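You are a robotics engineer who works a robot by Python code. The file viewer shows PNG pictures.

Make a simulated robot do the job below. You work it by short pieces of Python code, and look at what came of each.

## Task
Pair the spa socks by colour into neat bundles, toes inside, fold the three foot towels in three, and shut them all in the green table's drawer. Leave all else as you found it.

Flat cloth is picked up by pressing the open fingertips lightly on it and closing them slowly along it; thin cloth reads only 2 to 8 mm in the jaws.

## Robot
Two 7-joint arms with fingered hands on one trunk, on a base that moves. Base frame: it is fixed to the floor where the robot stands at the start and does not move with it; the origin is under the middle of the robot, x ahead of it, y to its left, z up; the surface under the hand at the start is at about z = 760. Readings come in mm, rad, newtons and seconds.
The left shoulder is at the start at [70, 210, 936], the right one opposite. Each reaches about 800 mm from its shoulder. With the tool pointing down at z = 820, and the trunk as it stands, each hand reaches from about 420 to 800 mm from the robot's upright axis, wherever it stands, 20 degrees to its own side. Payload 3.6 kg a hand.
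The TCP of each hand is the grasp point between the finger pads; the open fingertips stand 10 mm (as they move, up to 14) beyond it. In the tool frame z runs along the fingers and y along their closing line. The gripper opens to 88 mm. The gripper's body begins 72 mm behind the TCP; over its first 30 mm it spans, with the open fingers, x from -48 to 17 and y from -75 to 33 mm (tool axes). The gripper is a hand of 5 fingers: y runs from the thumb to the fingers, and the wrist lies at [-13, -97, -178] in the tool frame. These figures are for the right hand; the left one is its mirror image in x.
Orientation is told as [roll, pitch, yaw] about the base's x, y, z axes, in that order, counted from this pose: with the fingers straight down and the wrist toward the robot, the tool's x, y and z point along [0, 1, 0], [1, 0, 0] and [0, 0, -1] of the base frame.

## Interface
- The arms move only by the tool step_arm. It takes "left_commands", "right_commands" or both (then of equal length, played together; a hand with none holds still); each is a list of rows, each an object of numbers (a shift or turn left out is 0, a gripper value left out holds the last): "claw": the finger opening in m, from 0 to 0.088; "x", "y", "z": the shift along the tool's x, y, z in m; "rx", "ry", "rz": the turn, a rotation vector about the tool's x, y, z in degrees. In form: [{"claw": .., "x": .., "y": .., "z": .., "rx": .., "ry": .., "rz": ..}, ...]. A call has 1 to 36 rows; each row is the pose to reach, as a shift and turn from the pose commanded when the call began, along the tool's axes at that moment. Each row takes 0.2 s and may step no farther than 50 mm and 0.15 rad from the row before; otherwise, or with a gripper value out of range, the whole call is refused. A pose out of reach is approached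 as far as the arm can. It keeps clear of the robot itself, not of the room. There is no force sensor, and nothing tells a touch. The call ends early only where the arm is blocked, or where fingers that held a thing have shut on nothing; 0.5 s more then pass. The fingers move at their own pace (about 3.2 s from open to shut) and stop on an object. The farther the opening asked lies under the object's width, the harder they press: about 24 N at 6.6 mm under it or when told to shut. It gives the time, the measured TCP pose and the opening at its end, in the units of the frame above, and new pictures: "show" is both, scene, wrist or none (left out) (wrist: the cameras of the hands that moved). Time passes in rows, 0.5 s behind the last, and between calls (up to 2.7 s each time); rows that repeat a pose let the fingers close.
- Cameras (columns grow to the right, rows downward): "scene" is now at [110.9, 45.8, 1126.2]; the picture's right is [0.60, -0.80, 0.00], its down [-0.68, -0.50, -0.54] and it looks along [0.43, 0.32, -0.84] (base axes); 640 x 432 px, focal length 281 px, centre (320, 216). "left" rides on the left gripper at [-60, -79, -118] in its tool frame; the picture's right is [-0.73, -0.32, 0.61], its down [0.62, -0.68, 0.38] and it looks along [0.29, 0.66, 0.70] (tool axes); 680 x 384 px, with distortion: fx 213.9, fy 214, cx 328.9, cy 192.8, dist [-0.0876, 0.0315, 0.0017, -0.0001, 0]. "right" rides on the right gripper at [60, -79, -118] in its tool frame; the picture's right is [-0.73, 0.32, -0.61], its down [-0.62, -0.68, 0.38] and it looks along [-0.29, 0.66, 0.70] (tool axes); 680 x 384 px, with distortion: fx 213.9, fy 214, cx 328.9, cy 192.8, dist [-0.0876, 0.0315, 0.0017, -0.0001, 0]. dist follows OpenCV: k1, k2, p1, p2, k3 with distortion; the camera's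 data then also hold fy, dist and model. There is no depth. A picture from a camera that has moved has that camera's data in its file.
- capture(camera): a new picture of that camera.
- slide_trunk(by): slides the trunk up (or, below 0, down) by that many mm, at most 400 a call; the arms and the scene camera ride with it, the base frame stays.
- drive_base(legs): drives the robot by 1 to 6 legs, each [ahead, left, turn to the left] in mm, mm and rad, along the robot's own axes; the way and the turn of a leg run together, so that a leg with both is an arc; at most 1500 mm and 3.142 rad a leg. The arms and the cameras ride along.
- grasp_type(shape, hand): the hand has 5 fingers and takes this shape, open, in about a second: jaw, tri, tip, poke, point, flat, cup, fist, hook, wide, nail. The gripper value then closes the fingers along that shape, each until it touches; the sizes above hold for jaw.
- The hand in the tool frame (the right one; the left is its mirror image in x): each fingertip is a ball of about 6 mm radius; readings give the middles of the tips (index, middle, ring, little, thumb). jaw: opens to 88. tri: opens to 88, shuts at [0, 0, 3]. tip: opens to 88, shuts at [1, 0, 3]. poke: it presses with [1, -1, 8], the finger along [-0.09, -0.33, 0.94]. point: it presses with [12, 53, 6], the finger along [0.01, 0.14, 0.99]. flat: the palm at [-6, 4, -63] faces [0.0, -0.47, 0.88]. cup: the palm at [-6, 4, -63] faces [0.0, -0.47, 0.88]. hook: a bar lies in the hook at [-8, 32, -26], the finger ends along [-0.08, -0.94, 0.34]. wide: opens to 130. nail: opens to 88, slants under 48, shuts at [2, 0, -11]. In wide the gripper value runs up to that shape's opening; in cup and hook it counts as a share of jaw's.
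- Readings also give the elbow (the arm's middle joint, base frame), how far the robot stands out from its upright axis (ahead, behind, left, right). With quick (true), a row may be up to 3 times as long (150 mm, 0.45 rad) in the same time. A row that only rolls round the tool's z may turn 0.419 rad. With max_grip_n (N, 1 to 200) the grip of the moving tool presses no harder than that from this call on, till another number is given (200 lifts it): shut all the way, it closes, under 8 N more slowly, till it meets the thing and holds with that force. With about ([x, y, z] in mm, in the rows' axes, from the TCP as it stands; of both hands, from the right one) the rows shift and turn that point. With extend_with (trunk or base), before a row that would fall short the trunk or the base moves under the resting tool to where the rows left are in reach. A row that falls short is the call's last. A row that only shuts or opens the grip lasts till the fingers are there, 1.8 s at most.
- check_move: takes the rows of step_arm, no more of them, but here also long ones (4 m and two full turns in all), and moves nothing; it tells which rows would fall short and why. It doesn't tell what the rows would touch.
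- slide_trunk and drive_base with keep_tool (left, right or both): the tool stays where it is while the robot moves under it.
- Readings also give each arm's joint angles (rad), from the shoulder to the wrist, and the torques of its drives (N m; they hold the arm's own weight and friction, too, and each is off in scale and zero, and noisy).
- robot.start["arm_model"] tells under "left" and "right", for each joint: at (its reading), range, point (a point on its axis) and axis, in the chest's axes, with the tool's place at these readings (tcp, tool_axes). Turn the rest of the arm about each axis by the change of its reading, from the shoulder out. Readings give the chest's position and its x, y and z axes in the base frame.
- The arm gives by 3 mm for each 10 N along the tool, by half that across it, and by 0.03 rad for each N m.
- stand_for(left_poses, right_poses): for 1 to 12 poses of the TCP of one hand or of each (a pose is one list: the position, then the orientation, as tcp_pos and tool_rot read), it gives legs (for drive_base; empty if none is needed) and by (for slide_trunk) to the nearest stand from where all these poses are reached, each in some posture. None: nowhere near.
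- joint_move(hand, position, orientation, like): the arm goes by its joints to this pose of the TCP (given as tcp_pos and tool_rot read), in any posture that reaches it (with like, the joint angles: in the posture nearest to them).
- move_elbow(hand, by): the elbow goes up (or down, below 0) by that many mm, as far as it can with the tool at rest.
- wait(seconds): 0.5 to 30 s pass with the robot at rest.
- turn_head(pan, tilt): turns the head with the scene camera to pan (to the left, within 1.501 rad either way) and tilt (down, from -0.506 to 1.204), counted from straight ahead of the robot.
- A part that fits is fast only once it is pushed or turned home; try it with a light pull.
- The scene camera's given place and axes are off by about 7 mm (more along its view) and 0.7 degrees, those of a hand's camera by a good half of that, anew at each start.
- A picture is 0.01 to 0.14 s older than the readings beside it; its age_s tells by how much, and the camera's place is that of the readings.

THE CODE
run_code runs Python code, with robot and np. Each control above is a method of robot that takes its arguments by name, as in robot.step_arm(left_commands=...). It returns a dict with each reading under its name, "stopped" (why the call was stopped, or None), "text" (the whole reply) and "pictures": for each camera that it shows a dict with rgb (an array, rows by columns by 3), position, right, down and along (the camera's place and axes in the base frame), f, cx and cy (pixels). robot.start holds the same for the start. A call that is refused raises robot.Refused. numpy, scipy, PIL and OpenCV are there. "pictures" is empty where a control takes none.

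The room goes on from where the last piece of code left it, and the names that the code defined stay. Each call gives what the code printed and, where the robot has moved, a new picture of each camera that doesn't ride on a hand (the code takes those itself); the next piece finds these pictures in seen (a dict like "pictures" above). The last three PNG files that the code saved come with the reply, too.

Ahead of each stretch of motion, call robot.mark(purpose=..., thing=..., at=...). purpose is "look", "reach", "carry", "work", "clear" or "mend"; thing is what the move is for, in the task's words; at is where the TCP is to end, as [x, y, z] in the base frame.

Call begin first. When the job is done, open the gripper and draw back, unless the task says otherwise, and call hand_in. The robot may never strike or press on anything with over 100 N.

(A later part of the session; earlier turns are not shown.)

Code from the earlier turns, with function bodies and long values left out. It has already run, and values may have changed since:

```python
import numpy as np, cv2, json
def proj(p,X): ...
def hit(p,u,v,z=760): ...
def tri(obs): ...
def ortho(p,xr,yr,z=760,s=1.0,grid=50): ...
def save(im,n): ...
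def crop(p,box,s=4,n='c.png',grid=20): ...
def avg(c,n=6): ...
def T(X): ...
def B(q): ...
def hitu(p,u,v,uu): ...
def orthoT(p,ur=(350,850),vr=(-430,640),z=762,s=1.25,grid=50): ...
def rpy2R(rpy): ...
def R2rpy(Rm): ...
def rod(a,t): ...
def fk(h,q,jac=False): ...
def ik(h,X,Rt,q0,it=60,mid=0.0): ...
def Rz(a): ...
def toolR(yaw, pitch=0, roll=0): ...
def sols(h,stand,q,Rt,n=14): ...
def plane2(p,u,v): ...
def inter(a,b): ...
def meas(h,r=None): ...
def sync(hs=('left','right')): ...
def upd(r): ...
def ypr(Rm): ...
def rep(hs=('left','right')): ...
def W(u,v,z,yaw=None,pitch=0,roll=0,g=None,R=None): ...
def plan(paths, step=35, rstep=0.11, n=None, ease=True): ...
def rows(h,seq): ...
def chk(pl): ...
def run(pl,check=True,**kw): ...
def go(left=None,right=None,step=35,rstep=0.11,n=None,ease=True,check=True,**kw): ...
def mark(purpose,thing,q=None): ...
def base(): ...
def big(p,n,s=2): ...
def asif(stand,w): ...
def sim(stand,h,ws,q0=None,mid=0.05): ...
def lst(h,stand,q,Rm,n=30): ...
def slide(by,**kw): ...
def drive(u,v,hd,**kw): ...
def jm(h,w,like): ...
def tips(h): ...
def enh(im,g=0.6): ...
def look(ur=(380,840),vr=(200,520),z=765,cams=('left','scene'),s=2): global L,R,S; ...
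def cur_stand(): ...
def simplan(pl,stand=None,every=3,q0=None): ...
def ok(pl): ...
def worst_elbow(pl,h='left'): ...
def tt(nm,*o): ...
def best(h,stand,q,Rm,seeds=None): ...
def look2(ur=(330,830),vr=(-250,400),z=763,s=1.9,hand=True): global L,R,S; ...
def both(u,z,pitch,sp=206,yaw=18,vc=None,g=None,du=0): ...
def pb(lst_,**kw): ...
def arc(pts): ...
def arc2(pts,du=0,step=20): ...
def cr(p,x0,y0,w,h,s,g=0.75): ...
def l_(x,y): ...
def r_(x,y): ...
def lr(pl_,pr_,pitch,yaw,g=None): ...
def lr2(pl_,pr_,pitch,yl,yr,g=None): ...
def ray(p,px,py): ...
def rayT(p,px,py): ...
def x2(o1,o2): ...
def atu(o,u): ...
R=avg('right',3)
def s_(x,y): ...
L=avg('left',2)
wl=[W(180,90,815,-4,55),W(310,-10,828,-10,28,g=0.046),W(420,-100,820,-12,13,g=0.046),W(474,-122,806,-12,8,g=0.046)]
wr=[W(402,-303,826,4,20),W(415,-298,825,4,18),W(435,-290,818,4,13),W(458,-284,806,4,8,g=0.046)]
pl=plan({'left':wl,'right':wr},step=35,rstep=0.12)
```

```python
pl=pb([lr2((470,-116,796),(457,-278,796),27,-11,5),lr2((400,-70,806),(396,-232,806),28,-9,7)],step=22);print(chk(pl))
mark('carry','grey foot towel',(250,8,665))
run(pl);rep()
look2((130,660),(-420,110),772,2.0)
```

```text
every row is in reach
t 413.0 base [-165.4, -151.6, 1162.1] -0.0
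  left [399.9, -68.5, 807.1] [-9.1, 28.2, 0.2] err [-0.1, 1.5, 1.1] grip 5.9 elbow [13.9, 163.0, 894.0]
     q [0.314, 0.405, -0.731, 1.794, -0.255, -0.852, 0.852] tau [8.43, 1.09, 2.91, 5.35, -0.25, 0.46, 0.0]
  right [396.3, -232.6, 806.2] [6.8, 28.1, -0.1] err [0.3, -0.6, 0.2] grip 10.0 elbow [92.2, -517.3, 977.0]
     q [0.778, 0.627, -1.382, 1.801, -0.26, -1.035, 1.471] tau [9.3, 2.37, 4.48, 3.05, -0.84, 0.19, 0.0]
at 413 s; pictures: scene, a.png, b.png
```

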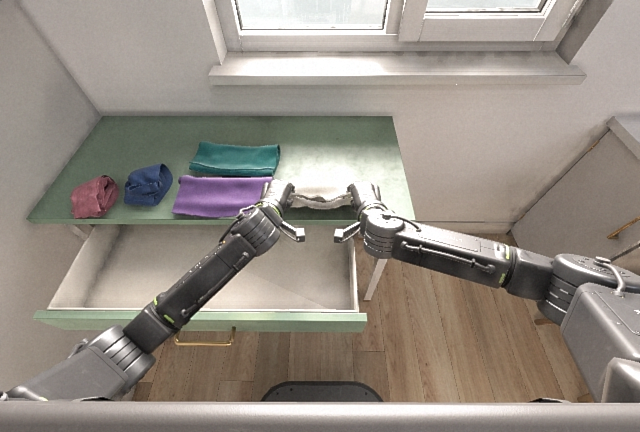

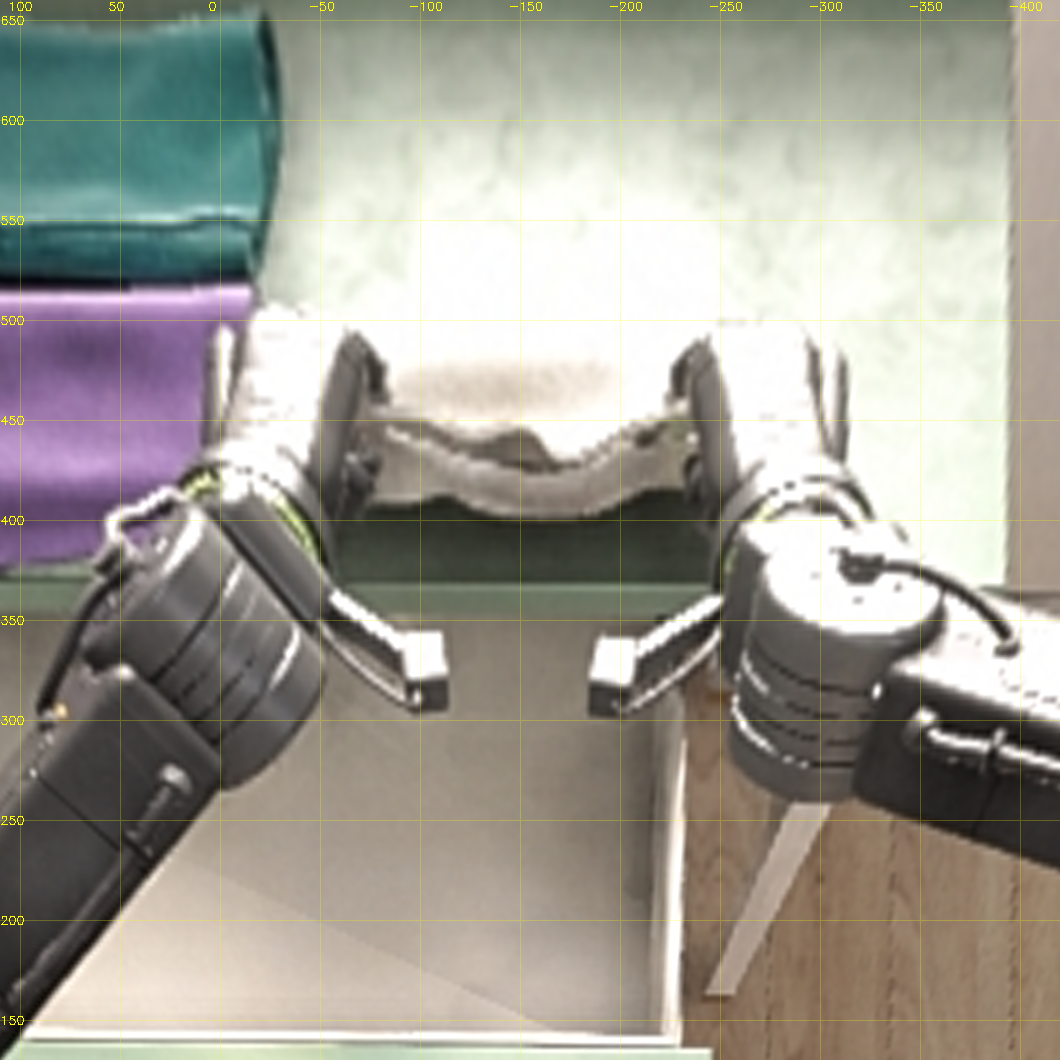

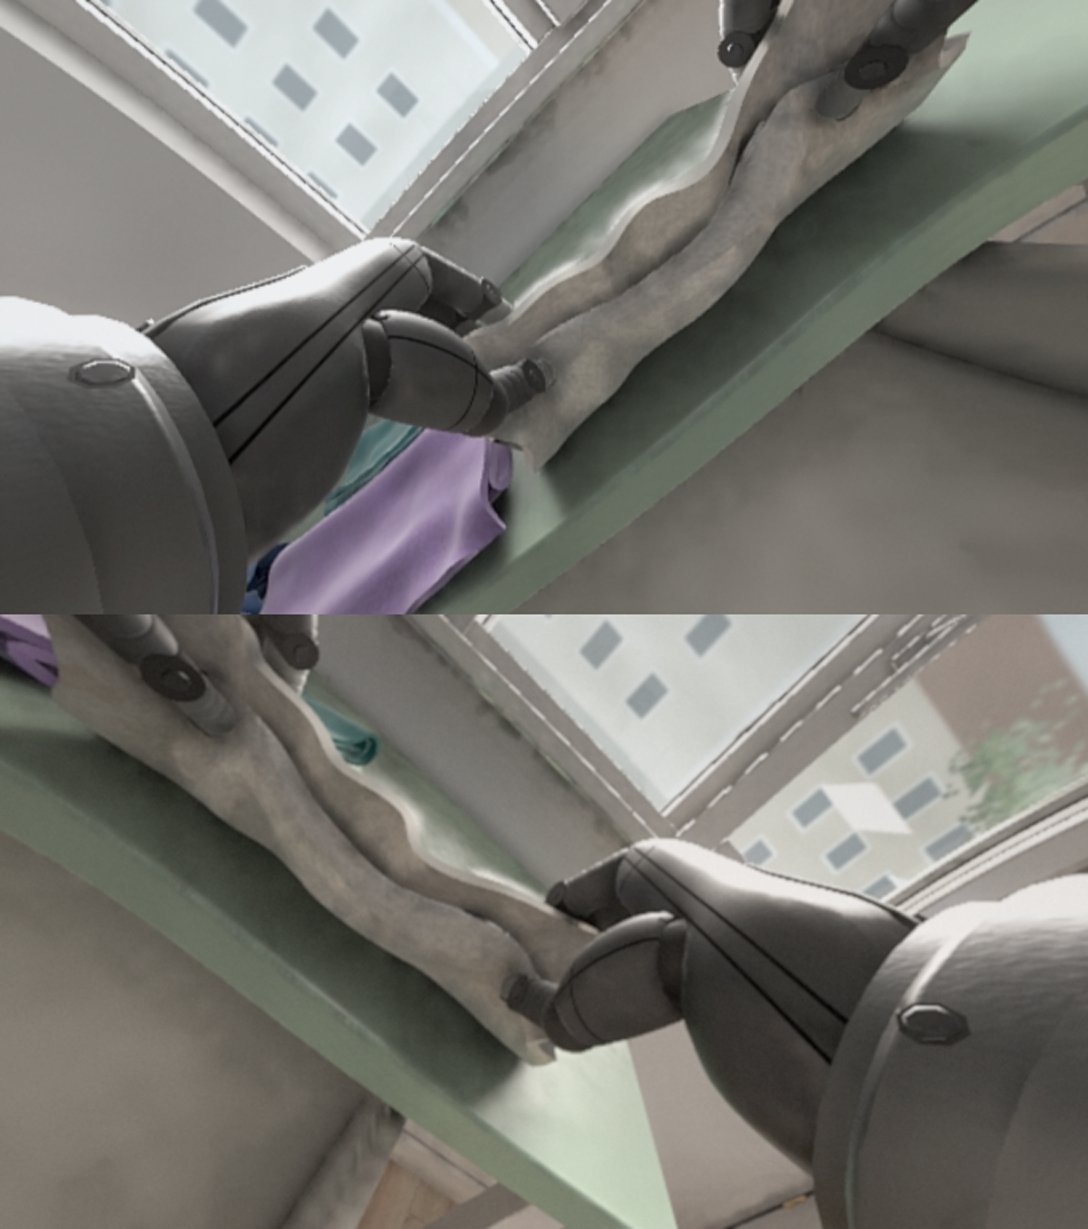

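```python
def atv(o,v):
    a,d=rayT(*o);return (a+d*(v-a[1])/d[1]).round(1)
L=avg('left',5);R=avg('right',5)
save(cv2.resize(np.clip(L['rgb'][130:384,400:680].astype(float)*2.0,0,255).astype(np.uint8),None,fx=3.5,fy=3.5,interpolation=cv2.INTER_CUBIC),'a.png')
save(cv2.resize(np.clip(R['rgb'][150:384,0:330].astype(float)*1.8,0,255).astype(np.uint8),None,fx=3.2,fy=3.2,interpolation=cv2.INTER_CUBIC),'b.png')
for p in [(880,330),(1000,368),(1085,396)]: print(atv(l_(*p),-222),atv(l_(*p),-228))
print([T(hit(*r_(385,1110),z)).round().tolist() for z in (730,645)])
S=avg('scene',4);save(orthoT(S,(100,400),(-280,100),730,2.5,grid=20),'c.png')
```

```text
[ 415.6 -222.   665.1] [ 423.6 -228.   654. ]
[ 371.2 -222.   665.2] [ 376.8 -228.   654.1]
[ 354.7 -222.   662.3] [ 359.5 -228.   651.1]
[[369.0, -224.0, 730.0], [431.0, -246.0, 645.0]]
at 413 s; pictures: a.png, b.png, c.png
```

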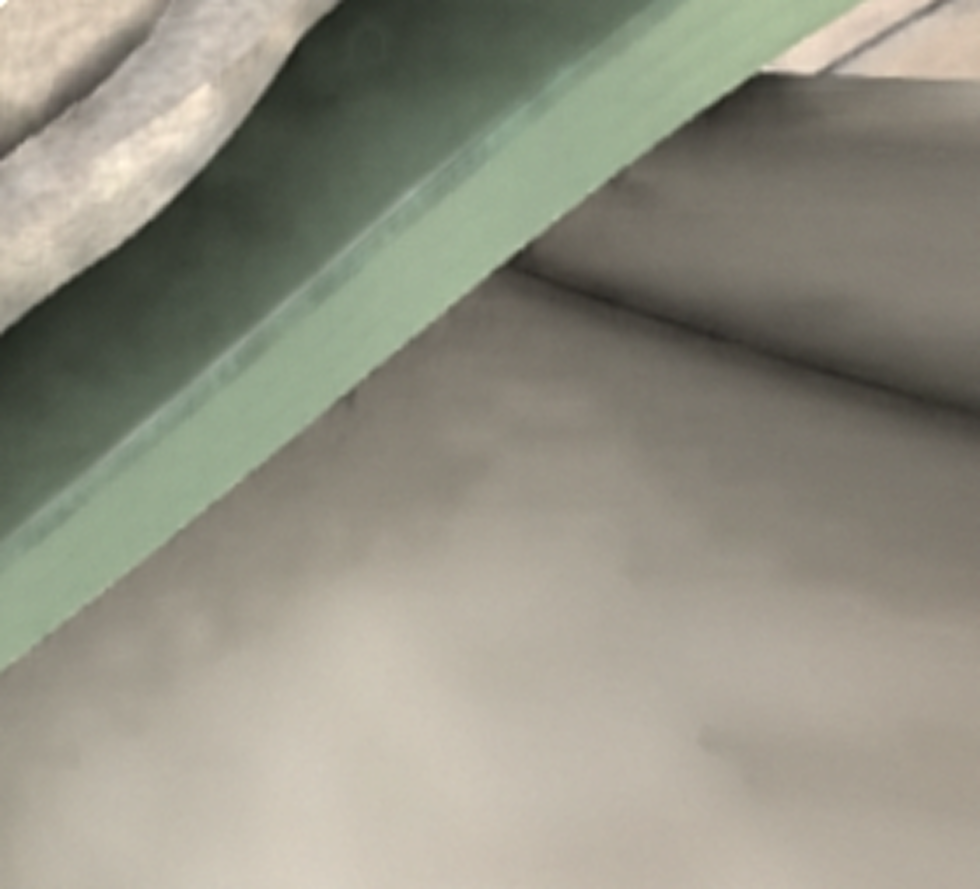

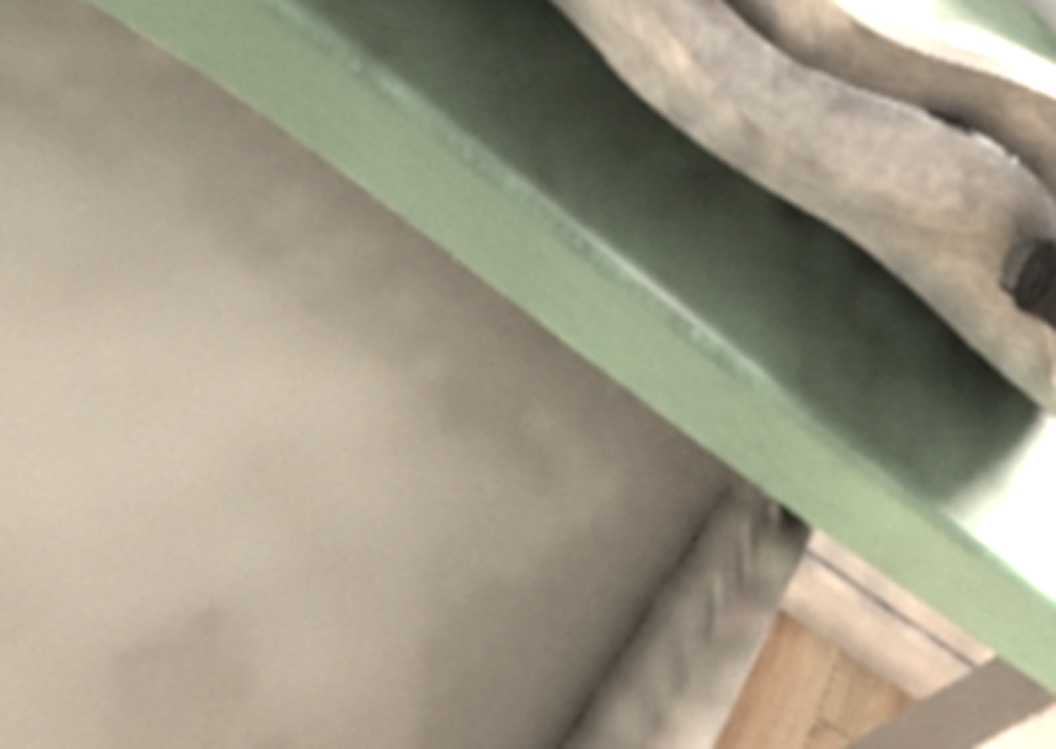

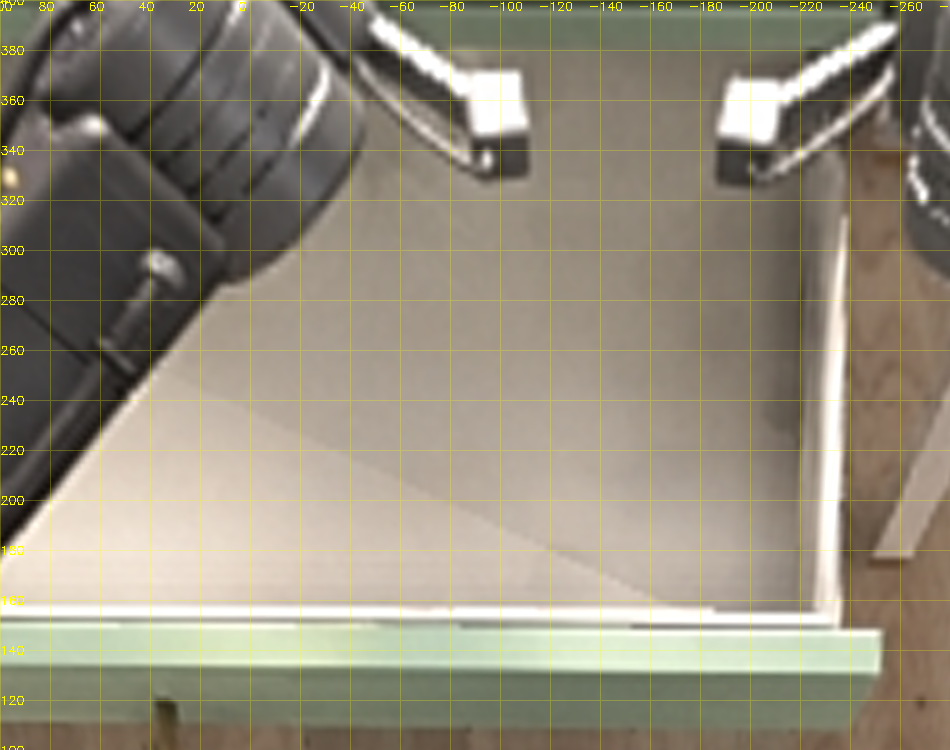

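```python
def x3(o1,o2):
    (a,da),(b,db)=rayT(*o1),rayT(*o2)
    t=np.linalg.solve(np.array([[da[1],-db[1]],[da[2],-db[2]]]),np.array([b[1]-a[1],b[2]-a[2]]));return (a+t[0]*da).round(1),(b+t[1]*db).round(1)
print('floor',x3((L,600,225.7),(R,218.8,315.6)),x3((L,657,241),(R,184.4,368.8)))
print('wall top outer',x3((L,657,152),(R,248.4,328)))
```

```text
floor (array([ 390.2, -228.3,  648.4]), array([ 409.2, -228.3,  648.4])) (array([ 364.6, -226.9,  653.8]), array([ 357.2, -226.9,  653.8]))
wall top outer (array([ 358.5, -235. ,  731.6]), array([ 360.3, -235. ,  731.6]))
at 413 s; pictures: none, as the robot has not moved
```

```python
seq=[lr2((368,-62,848),(366,-228,848),28,-9,7),lr2((315,0,862),(315,-167,862),25,-9,7),lr2((303,9,790),(303,-158,790),20,-9,7),lr2((295,9,735),(295,-158,735),17,-9,7)]
pl=pb(seq,step=26);print(chk(pl))
print(chk(pb(seq+[lr2((278,9,695),(278,-158,695),12,-9,7),lr2((258,9,668),(258,-158,668),8,-9,7)],step=26)))
run(pl);rep()
look2((130,560),(-320,210),680,2.0)
```

```text
every row is in reach
every row is in reach
t 417.1 base [-165.4, -151.6, 1162.4] -0.0
  left [295.3, 9.7, 736.0] [-9.1, 17.0, 0.0] err [0.3, 0.7, 1.0] grip 3.7 elbow [-66.5, 235.0, 911.0]
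     q [0.028, 0.665, -0.668, 1.974, -0.155, -0.824, 0.887] tau [5.42, 3.69, 2.84, 4.83, -0.23, 0.38, 0.01]
  right [295.6, -157.3, 736.1] [6.6, 17.0, 0.2] err [0.6, 0.7, 1.1] grip 9.2 elbow [19.2, -448.3, 891.0]
     q [0.367, 0.374, -1.148, 1.808, -0.367, -1.169, 1.197] tau [6.93, -0.4, 2.49, 4.45, -0.83, 0.24, 0.01]
at 417 s; pictures: scene, a.png, b.png
```

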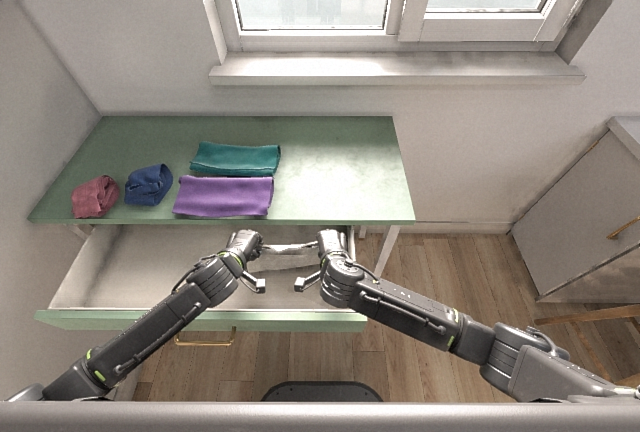

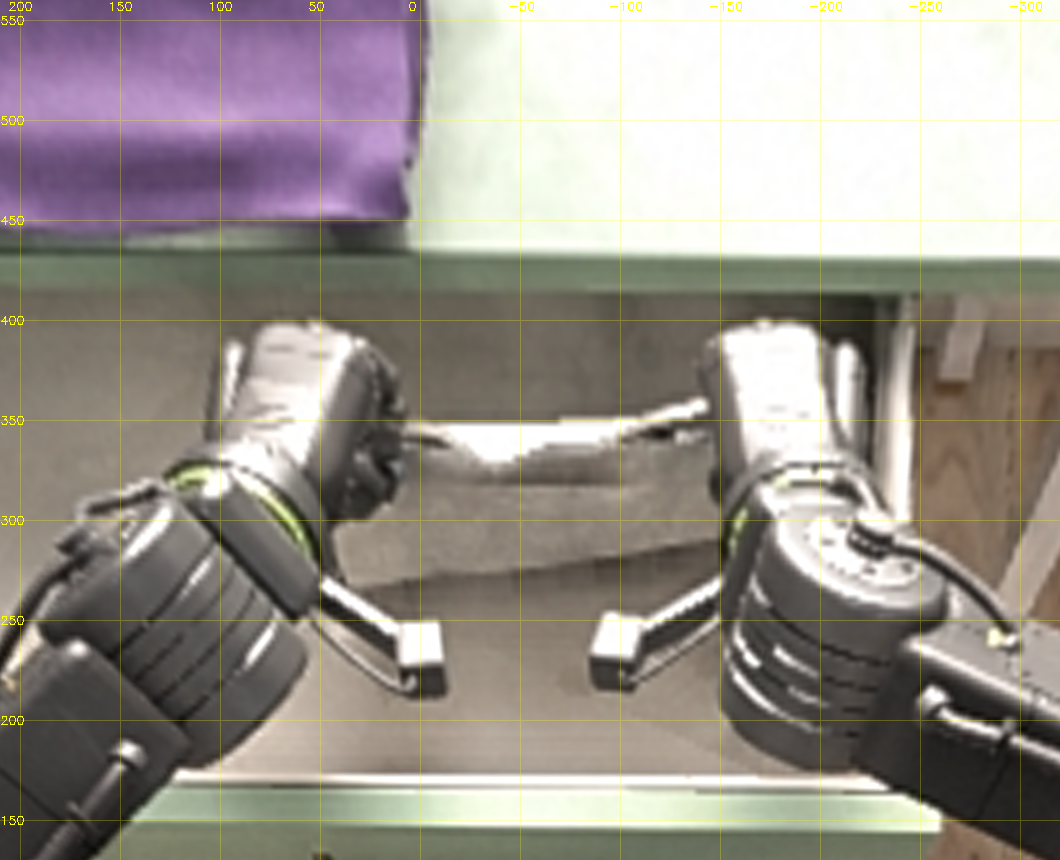

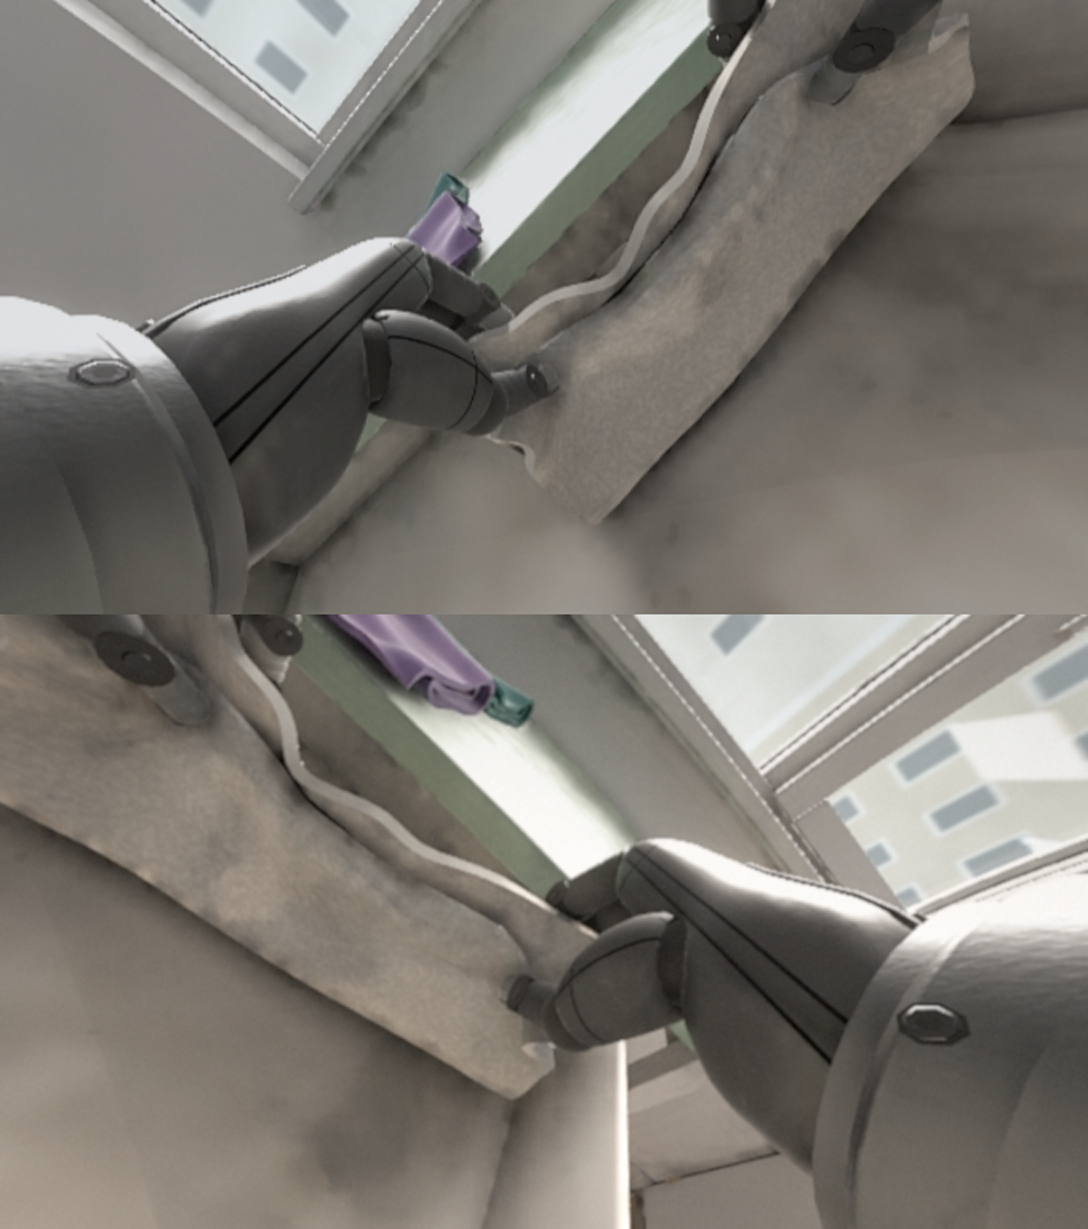

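```python
import inspect
look2((100,500),(-300,300),700,2.0)
rep(['left','right'])
```

```text
t 417.1 base [-165.4, -151.6, 1162.4] -0.0
  left [295.3, 9.7, 736.0] [-9.1, 17.0, 0.0] err [0.3, 0.7, 1.0] grip 3.7 elbow [-66.5, 235.0, 911.0]
     q [0.028, 0.665, -0.668, 1.974, -0.155, -0.824, 0.887] tau [5.42, 3.69, 2.84, 4.83, -0.23, 0.38, 0.01]
  right [295.6, -157.3, 736.1] [6.6, 17.0, 0.2] err [0.6, 0.7, 1.1] grip 9.2 elbow [19.2, -448.3, 891.0]
     q [0.367, 0.374, -1.148, 1.808, -0.367, -1.169, 1.197] tau [6.93, -0.4, 2.49, 4.45, -0.83, 0.24, 0.01]
at 417 s; pictures: a.png, b.png
```

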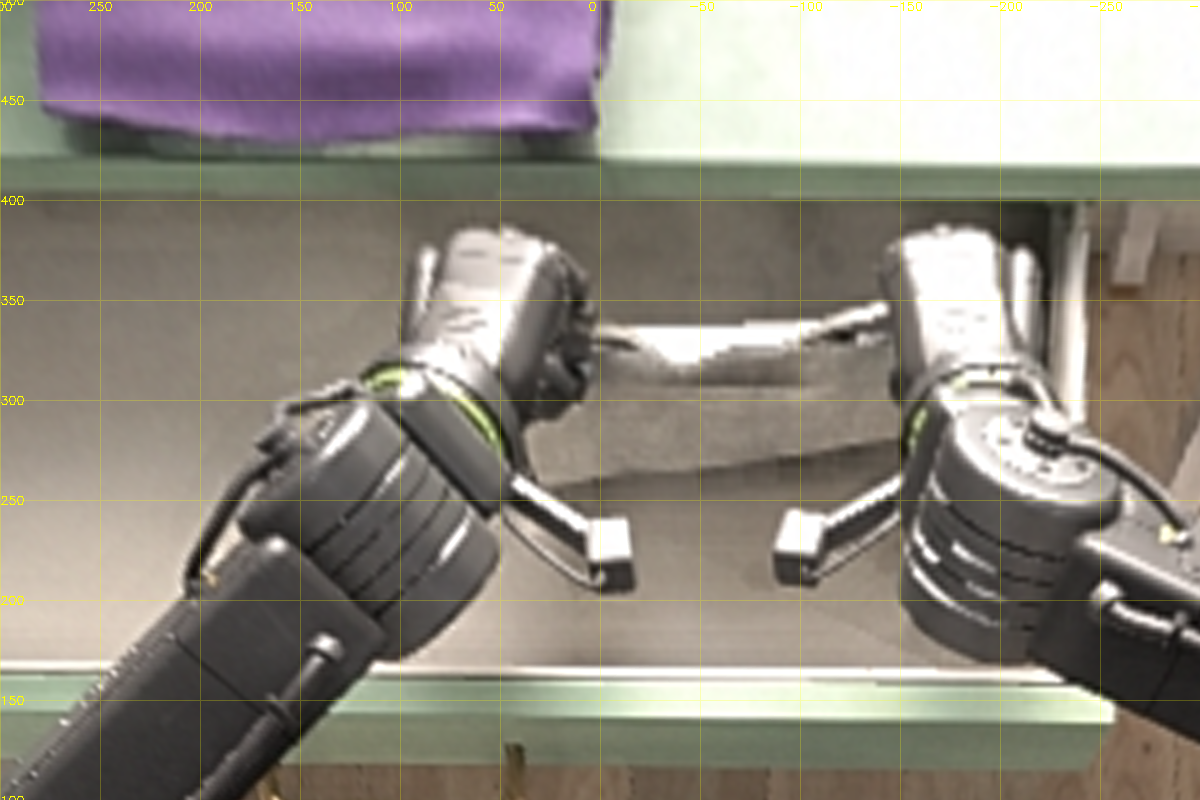

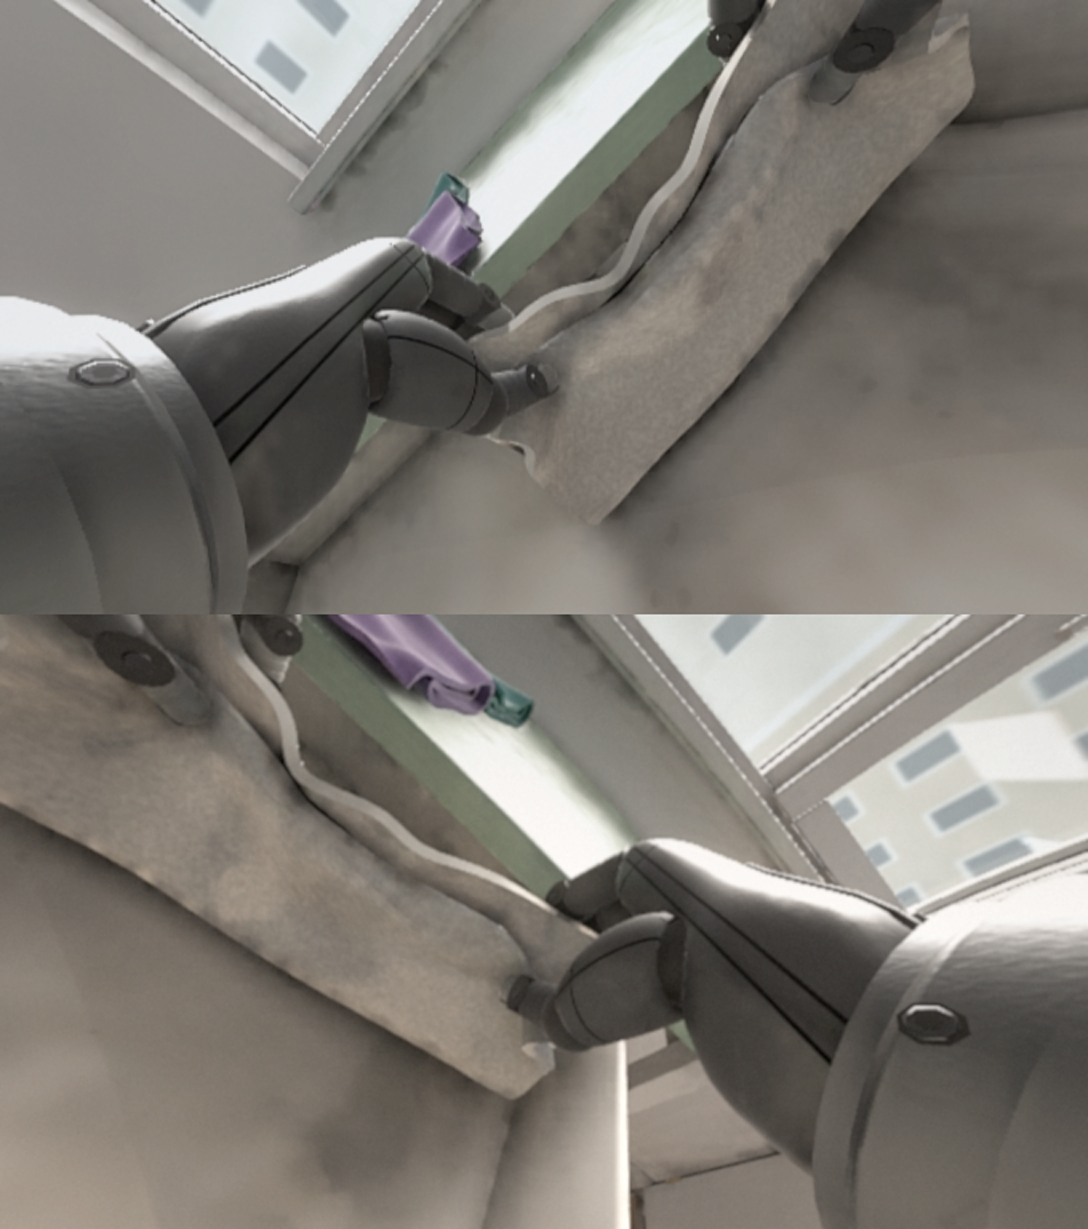

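```python
mark('carry','grey foot towel',(252,11,668))
def gp(u,z,p,g=None,du=0): return lr2((u+du,11,z),(u-du,-156,z),p,-9,7,g)
pl=pb([gp(318,750,17,du=3),gp(340,750,17,du=5),gp(337,738,16,du=5),gp(318,722,14,du=4),gp(300,706,12,du=3)],step=12)
print(len(pl['left']),chk(pl))
run(pl)
look2((100,500),(-300,300),660,2.0)
rep()
```

```text
12 every row is in reach
t 420.1 base [-165.4, -151.6, 1162.1] -0.0
  left [303.6, 11.9, 706.9] [-9.0, 12.2, 0.0] err [0.6, 0.9, 0.9] grip 2.2 elbow [-49.8, 228.5, 909.0]
     q [0.099, 0.642, -0.716, 1.857, -0.065, -0.822, 0.85] tau [5.85, 4.27, 3.07, 4.82, -0.24, 0.41, -0.02]
  right [298.1, -154.8, 706.7] [6.5, 12.2, 0.1] err [1.1, 1.2, 0.7] grip 7.4 elbow [24.5, -437.5, 890.0]
     q [0.382, 0.339, -1.147, 1.7, -0.29, -1.134, 1.18] tau [6.93, -0.46, 2.44, 4.34, -0.81, 0.26, 0.0]
at 420 s; pictures: scene, a.png, b.png
```

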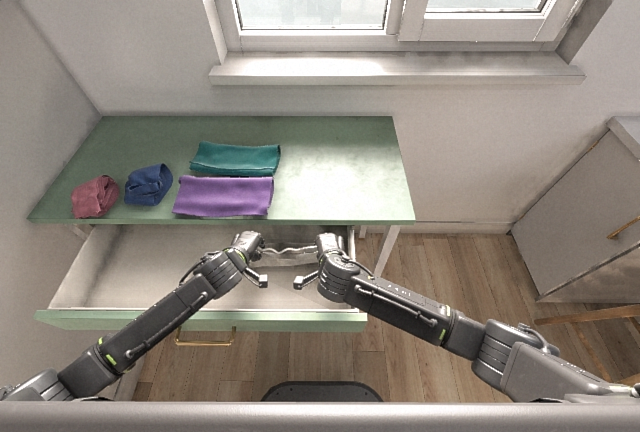

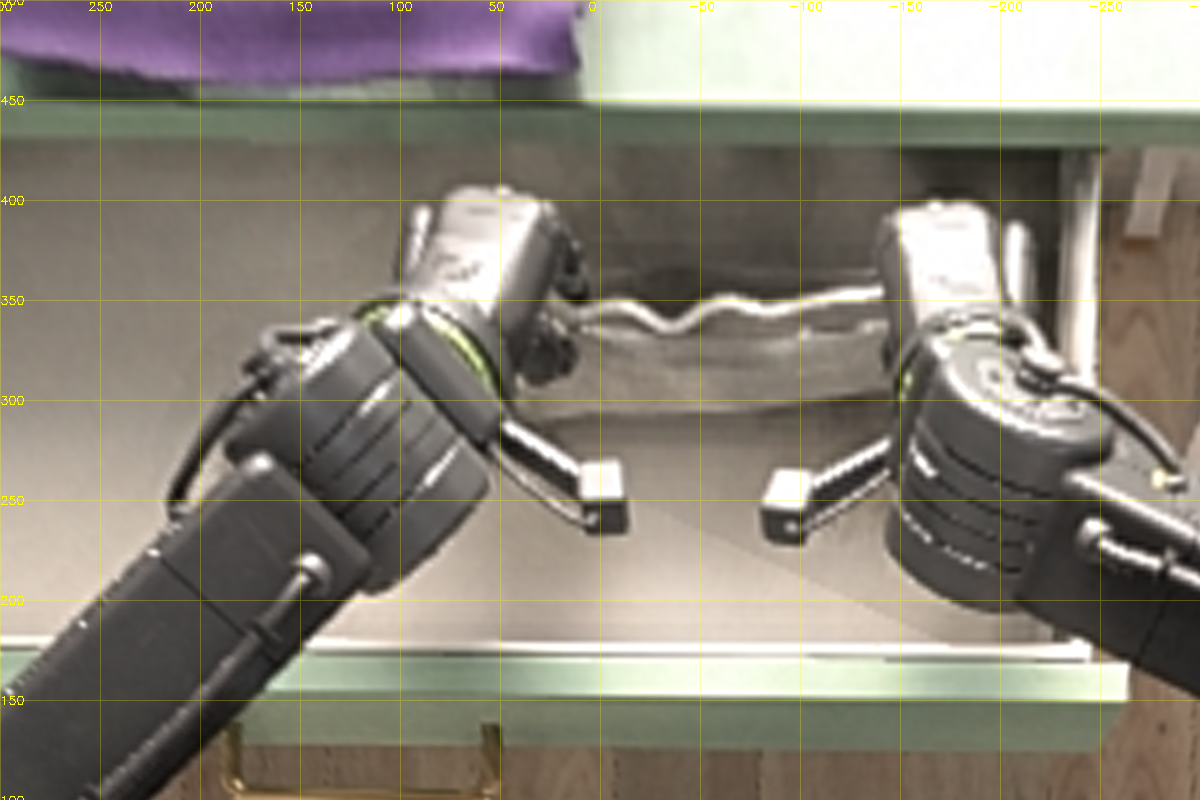

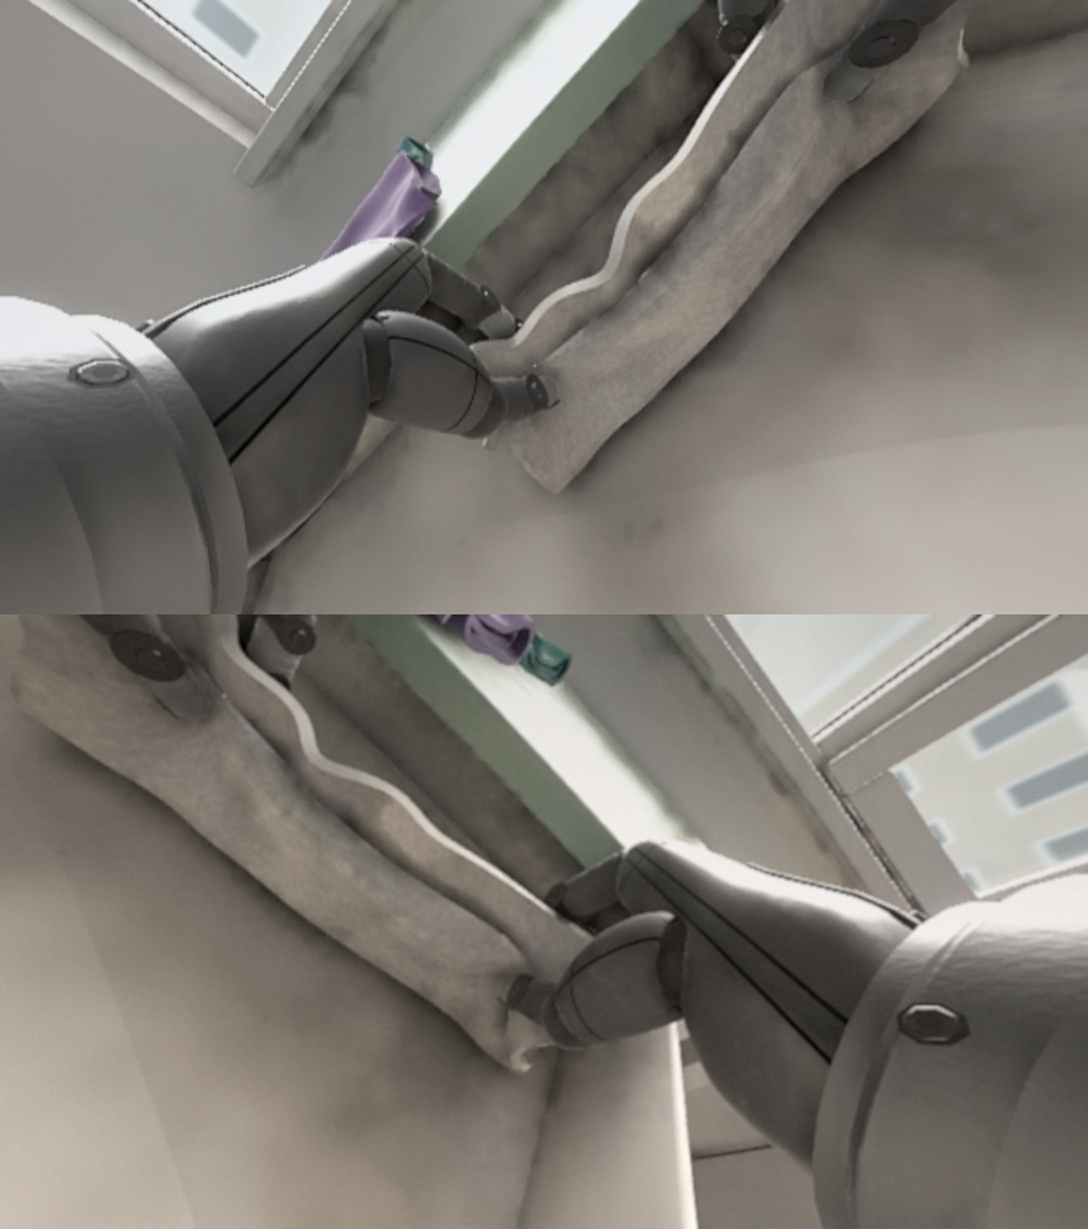

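```python
pl=pb([gp(278,692,9,du=2),gp(260,678,7,du=1),gp(250,670,6)],step=11)
print(len(pl['left']),chk(pl))
run(pl)
look2((100,500),(-300,300),660,2.0)
rep()
```

```text
8 every row is in reach
t 422.4 base [-165.4, -151.6, 1162.4] -0.0
  left [250.0, 11.6, 671.0] [-8.9, 6.3, -0.1] err [0.0, 0.6, 1.0] grip 1.9 elbow [-75.6, 231.0, 907.0]
     q [-0.003, 0.653, -0.731, 1.878, -0.089, -0.848, 0.869] tau [4.51, 4.43, 2.83, 4.84, -0.15, 0.4, -0.01]
  right [250.7, -154.6, 671.1] [6.7, 6.3, 0.1] err [0.7, 1.4, 1.1] grip 4.4 elbow [5.4, -439.7, 883.0]
     q [0.316, 0.346, -1.185, 1.702, -0.272, -1.155, 1.201] tau [5.81, -0.28, 1.8, 4.21, -0.51, 0.17, 0.01]
at 422 s; pictures: scene, a.png, b.png
```

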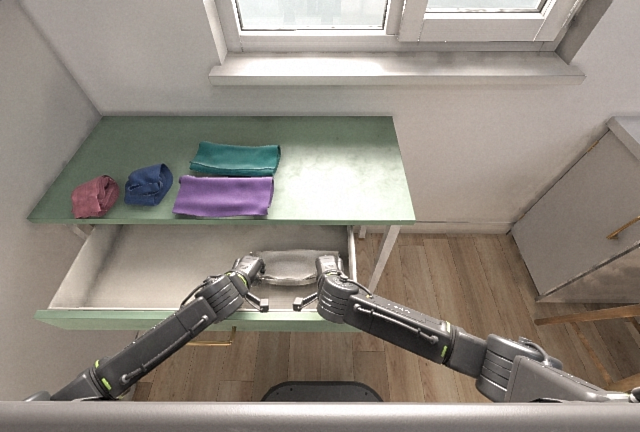

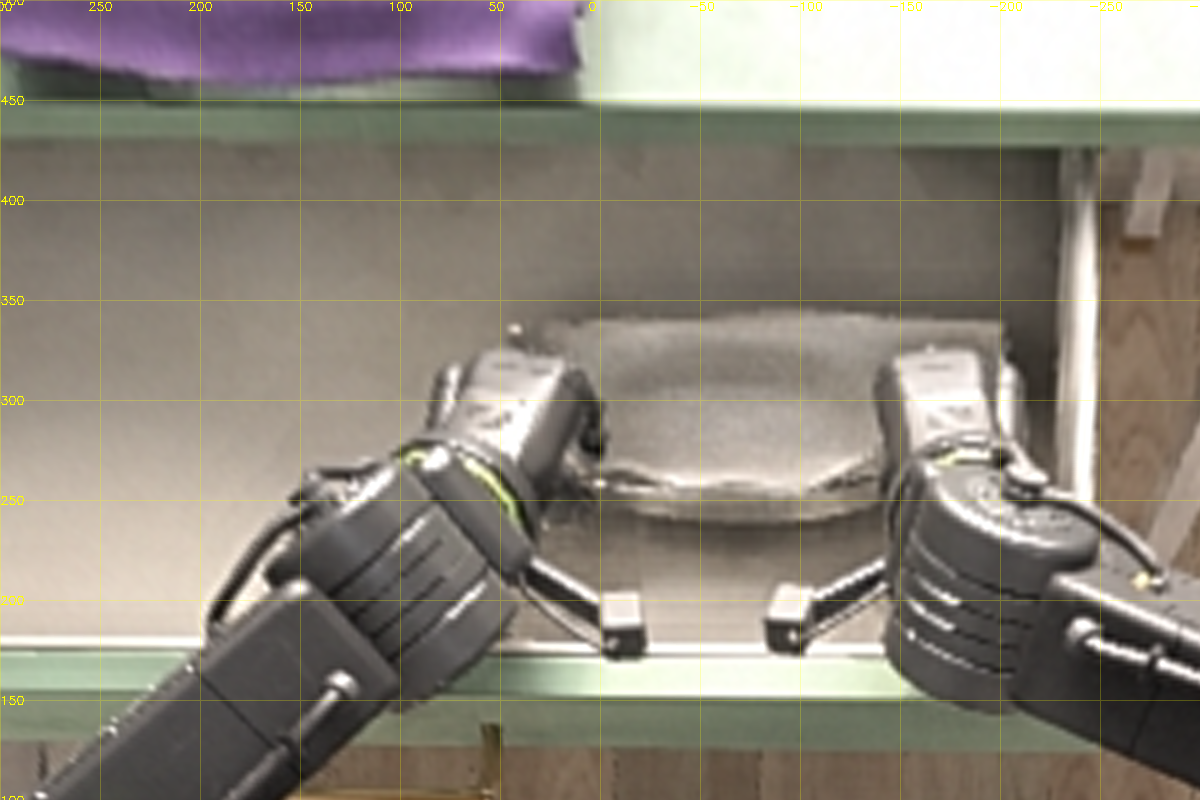

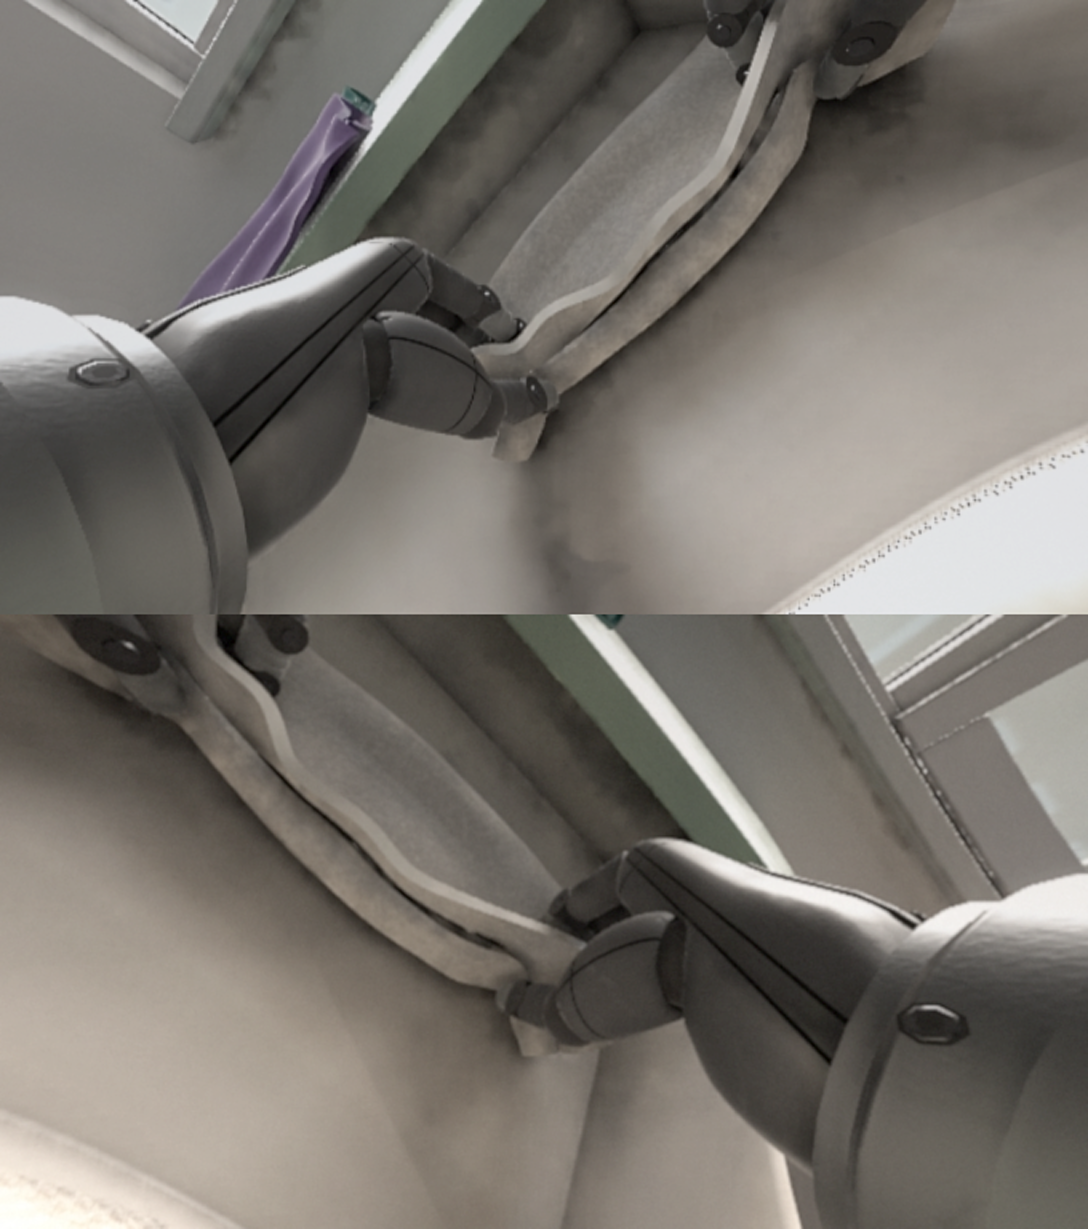

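```python
for nm,p,pts in (('L',L,[(470,228),(560,115),(637,30)]),('R',R,[(400,660-614),(480,745-614),(575,840-614)])):
    for x,y in pts: print(nm,T(hit(p,x/1.6,y/1.6,650)).round())
mark('clear','grey foot towel',(235,11,715))
pl=pb([gp(246,671,5,g=0.02),gp(239,675,3,g=0.044),gp(234,690,3,g=0.048),gp(234,715,4,g=0.048)],step=12)
print(len(pl['left']),chk(pl))
run(pl)
look2((100,500),(-300,300),660,2.0)
rep()
```

```text
L [452.   2. 650.]
L [ 469. -131.  650.]
L [ 467. -230.  650.]
R [435.  59. 650.]
R [435. -32. 650.]
R [ 446. -147.  650.]
12 every row is in reach
t 425.4 base [-165.4, -151.6, 1162.3] -0.0
  left [234.2, 11.5, 715.9] [-8.8, 3.8, -0.2] err [0.2, 0.5, 0.9] grip 46.2 elbow [-73.4, 250.5, 921.0]
     q [0.005, 0.73, -0.726, 2.07, 0.009, -1.021, 0.859] tau [4.03, 3.69, 2.77, 5.01, -0.34, 0.33, 0.06]
  right [234.4, -155.1, 715.4] [6.7, 4.0, 0.2] err [0.4, 0.9, 0.4] grip 46.6 elbow [5.3, -448.2, 885.0]
     q [0.316, 0.374, -1.155, 1.888, -0.195, -1.323, 1.122] tau [5.93, -1.34, 2.07, 4.5, -0.69, 0.26, 0.03]
at 425 s; pictures: scene, a.png, b.png
```

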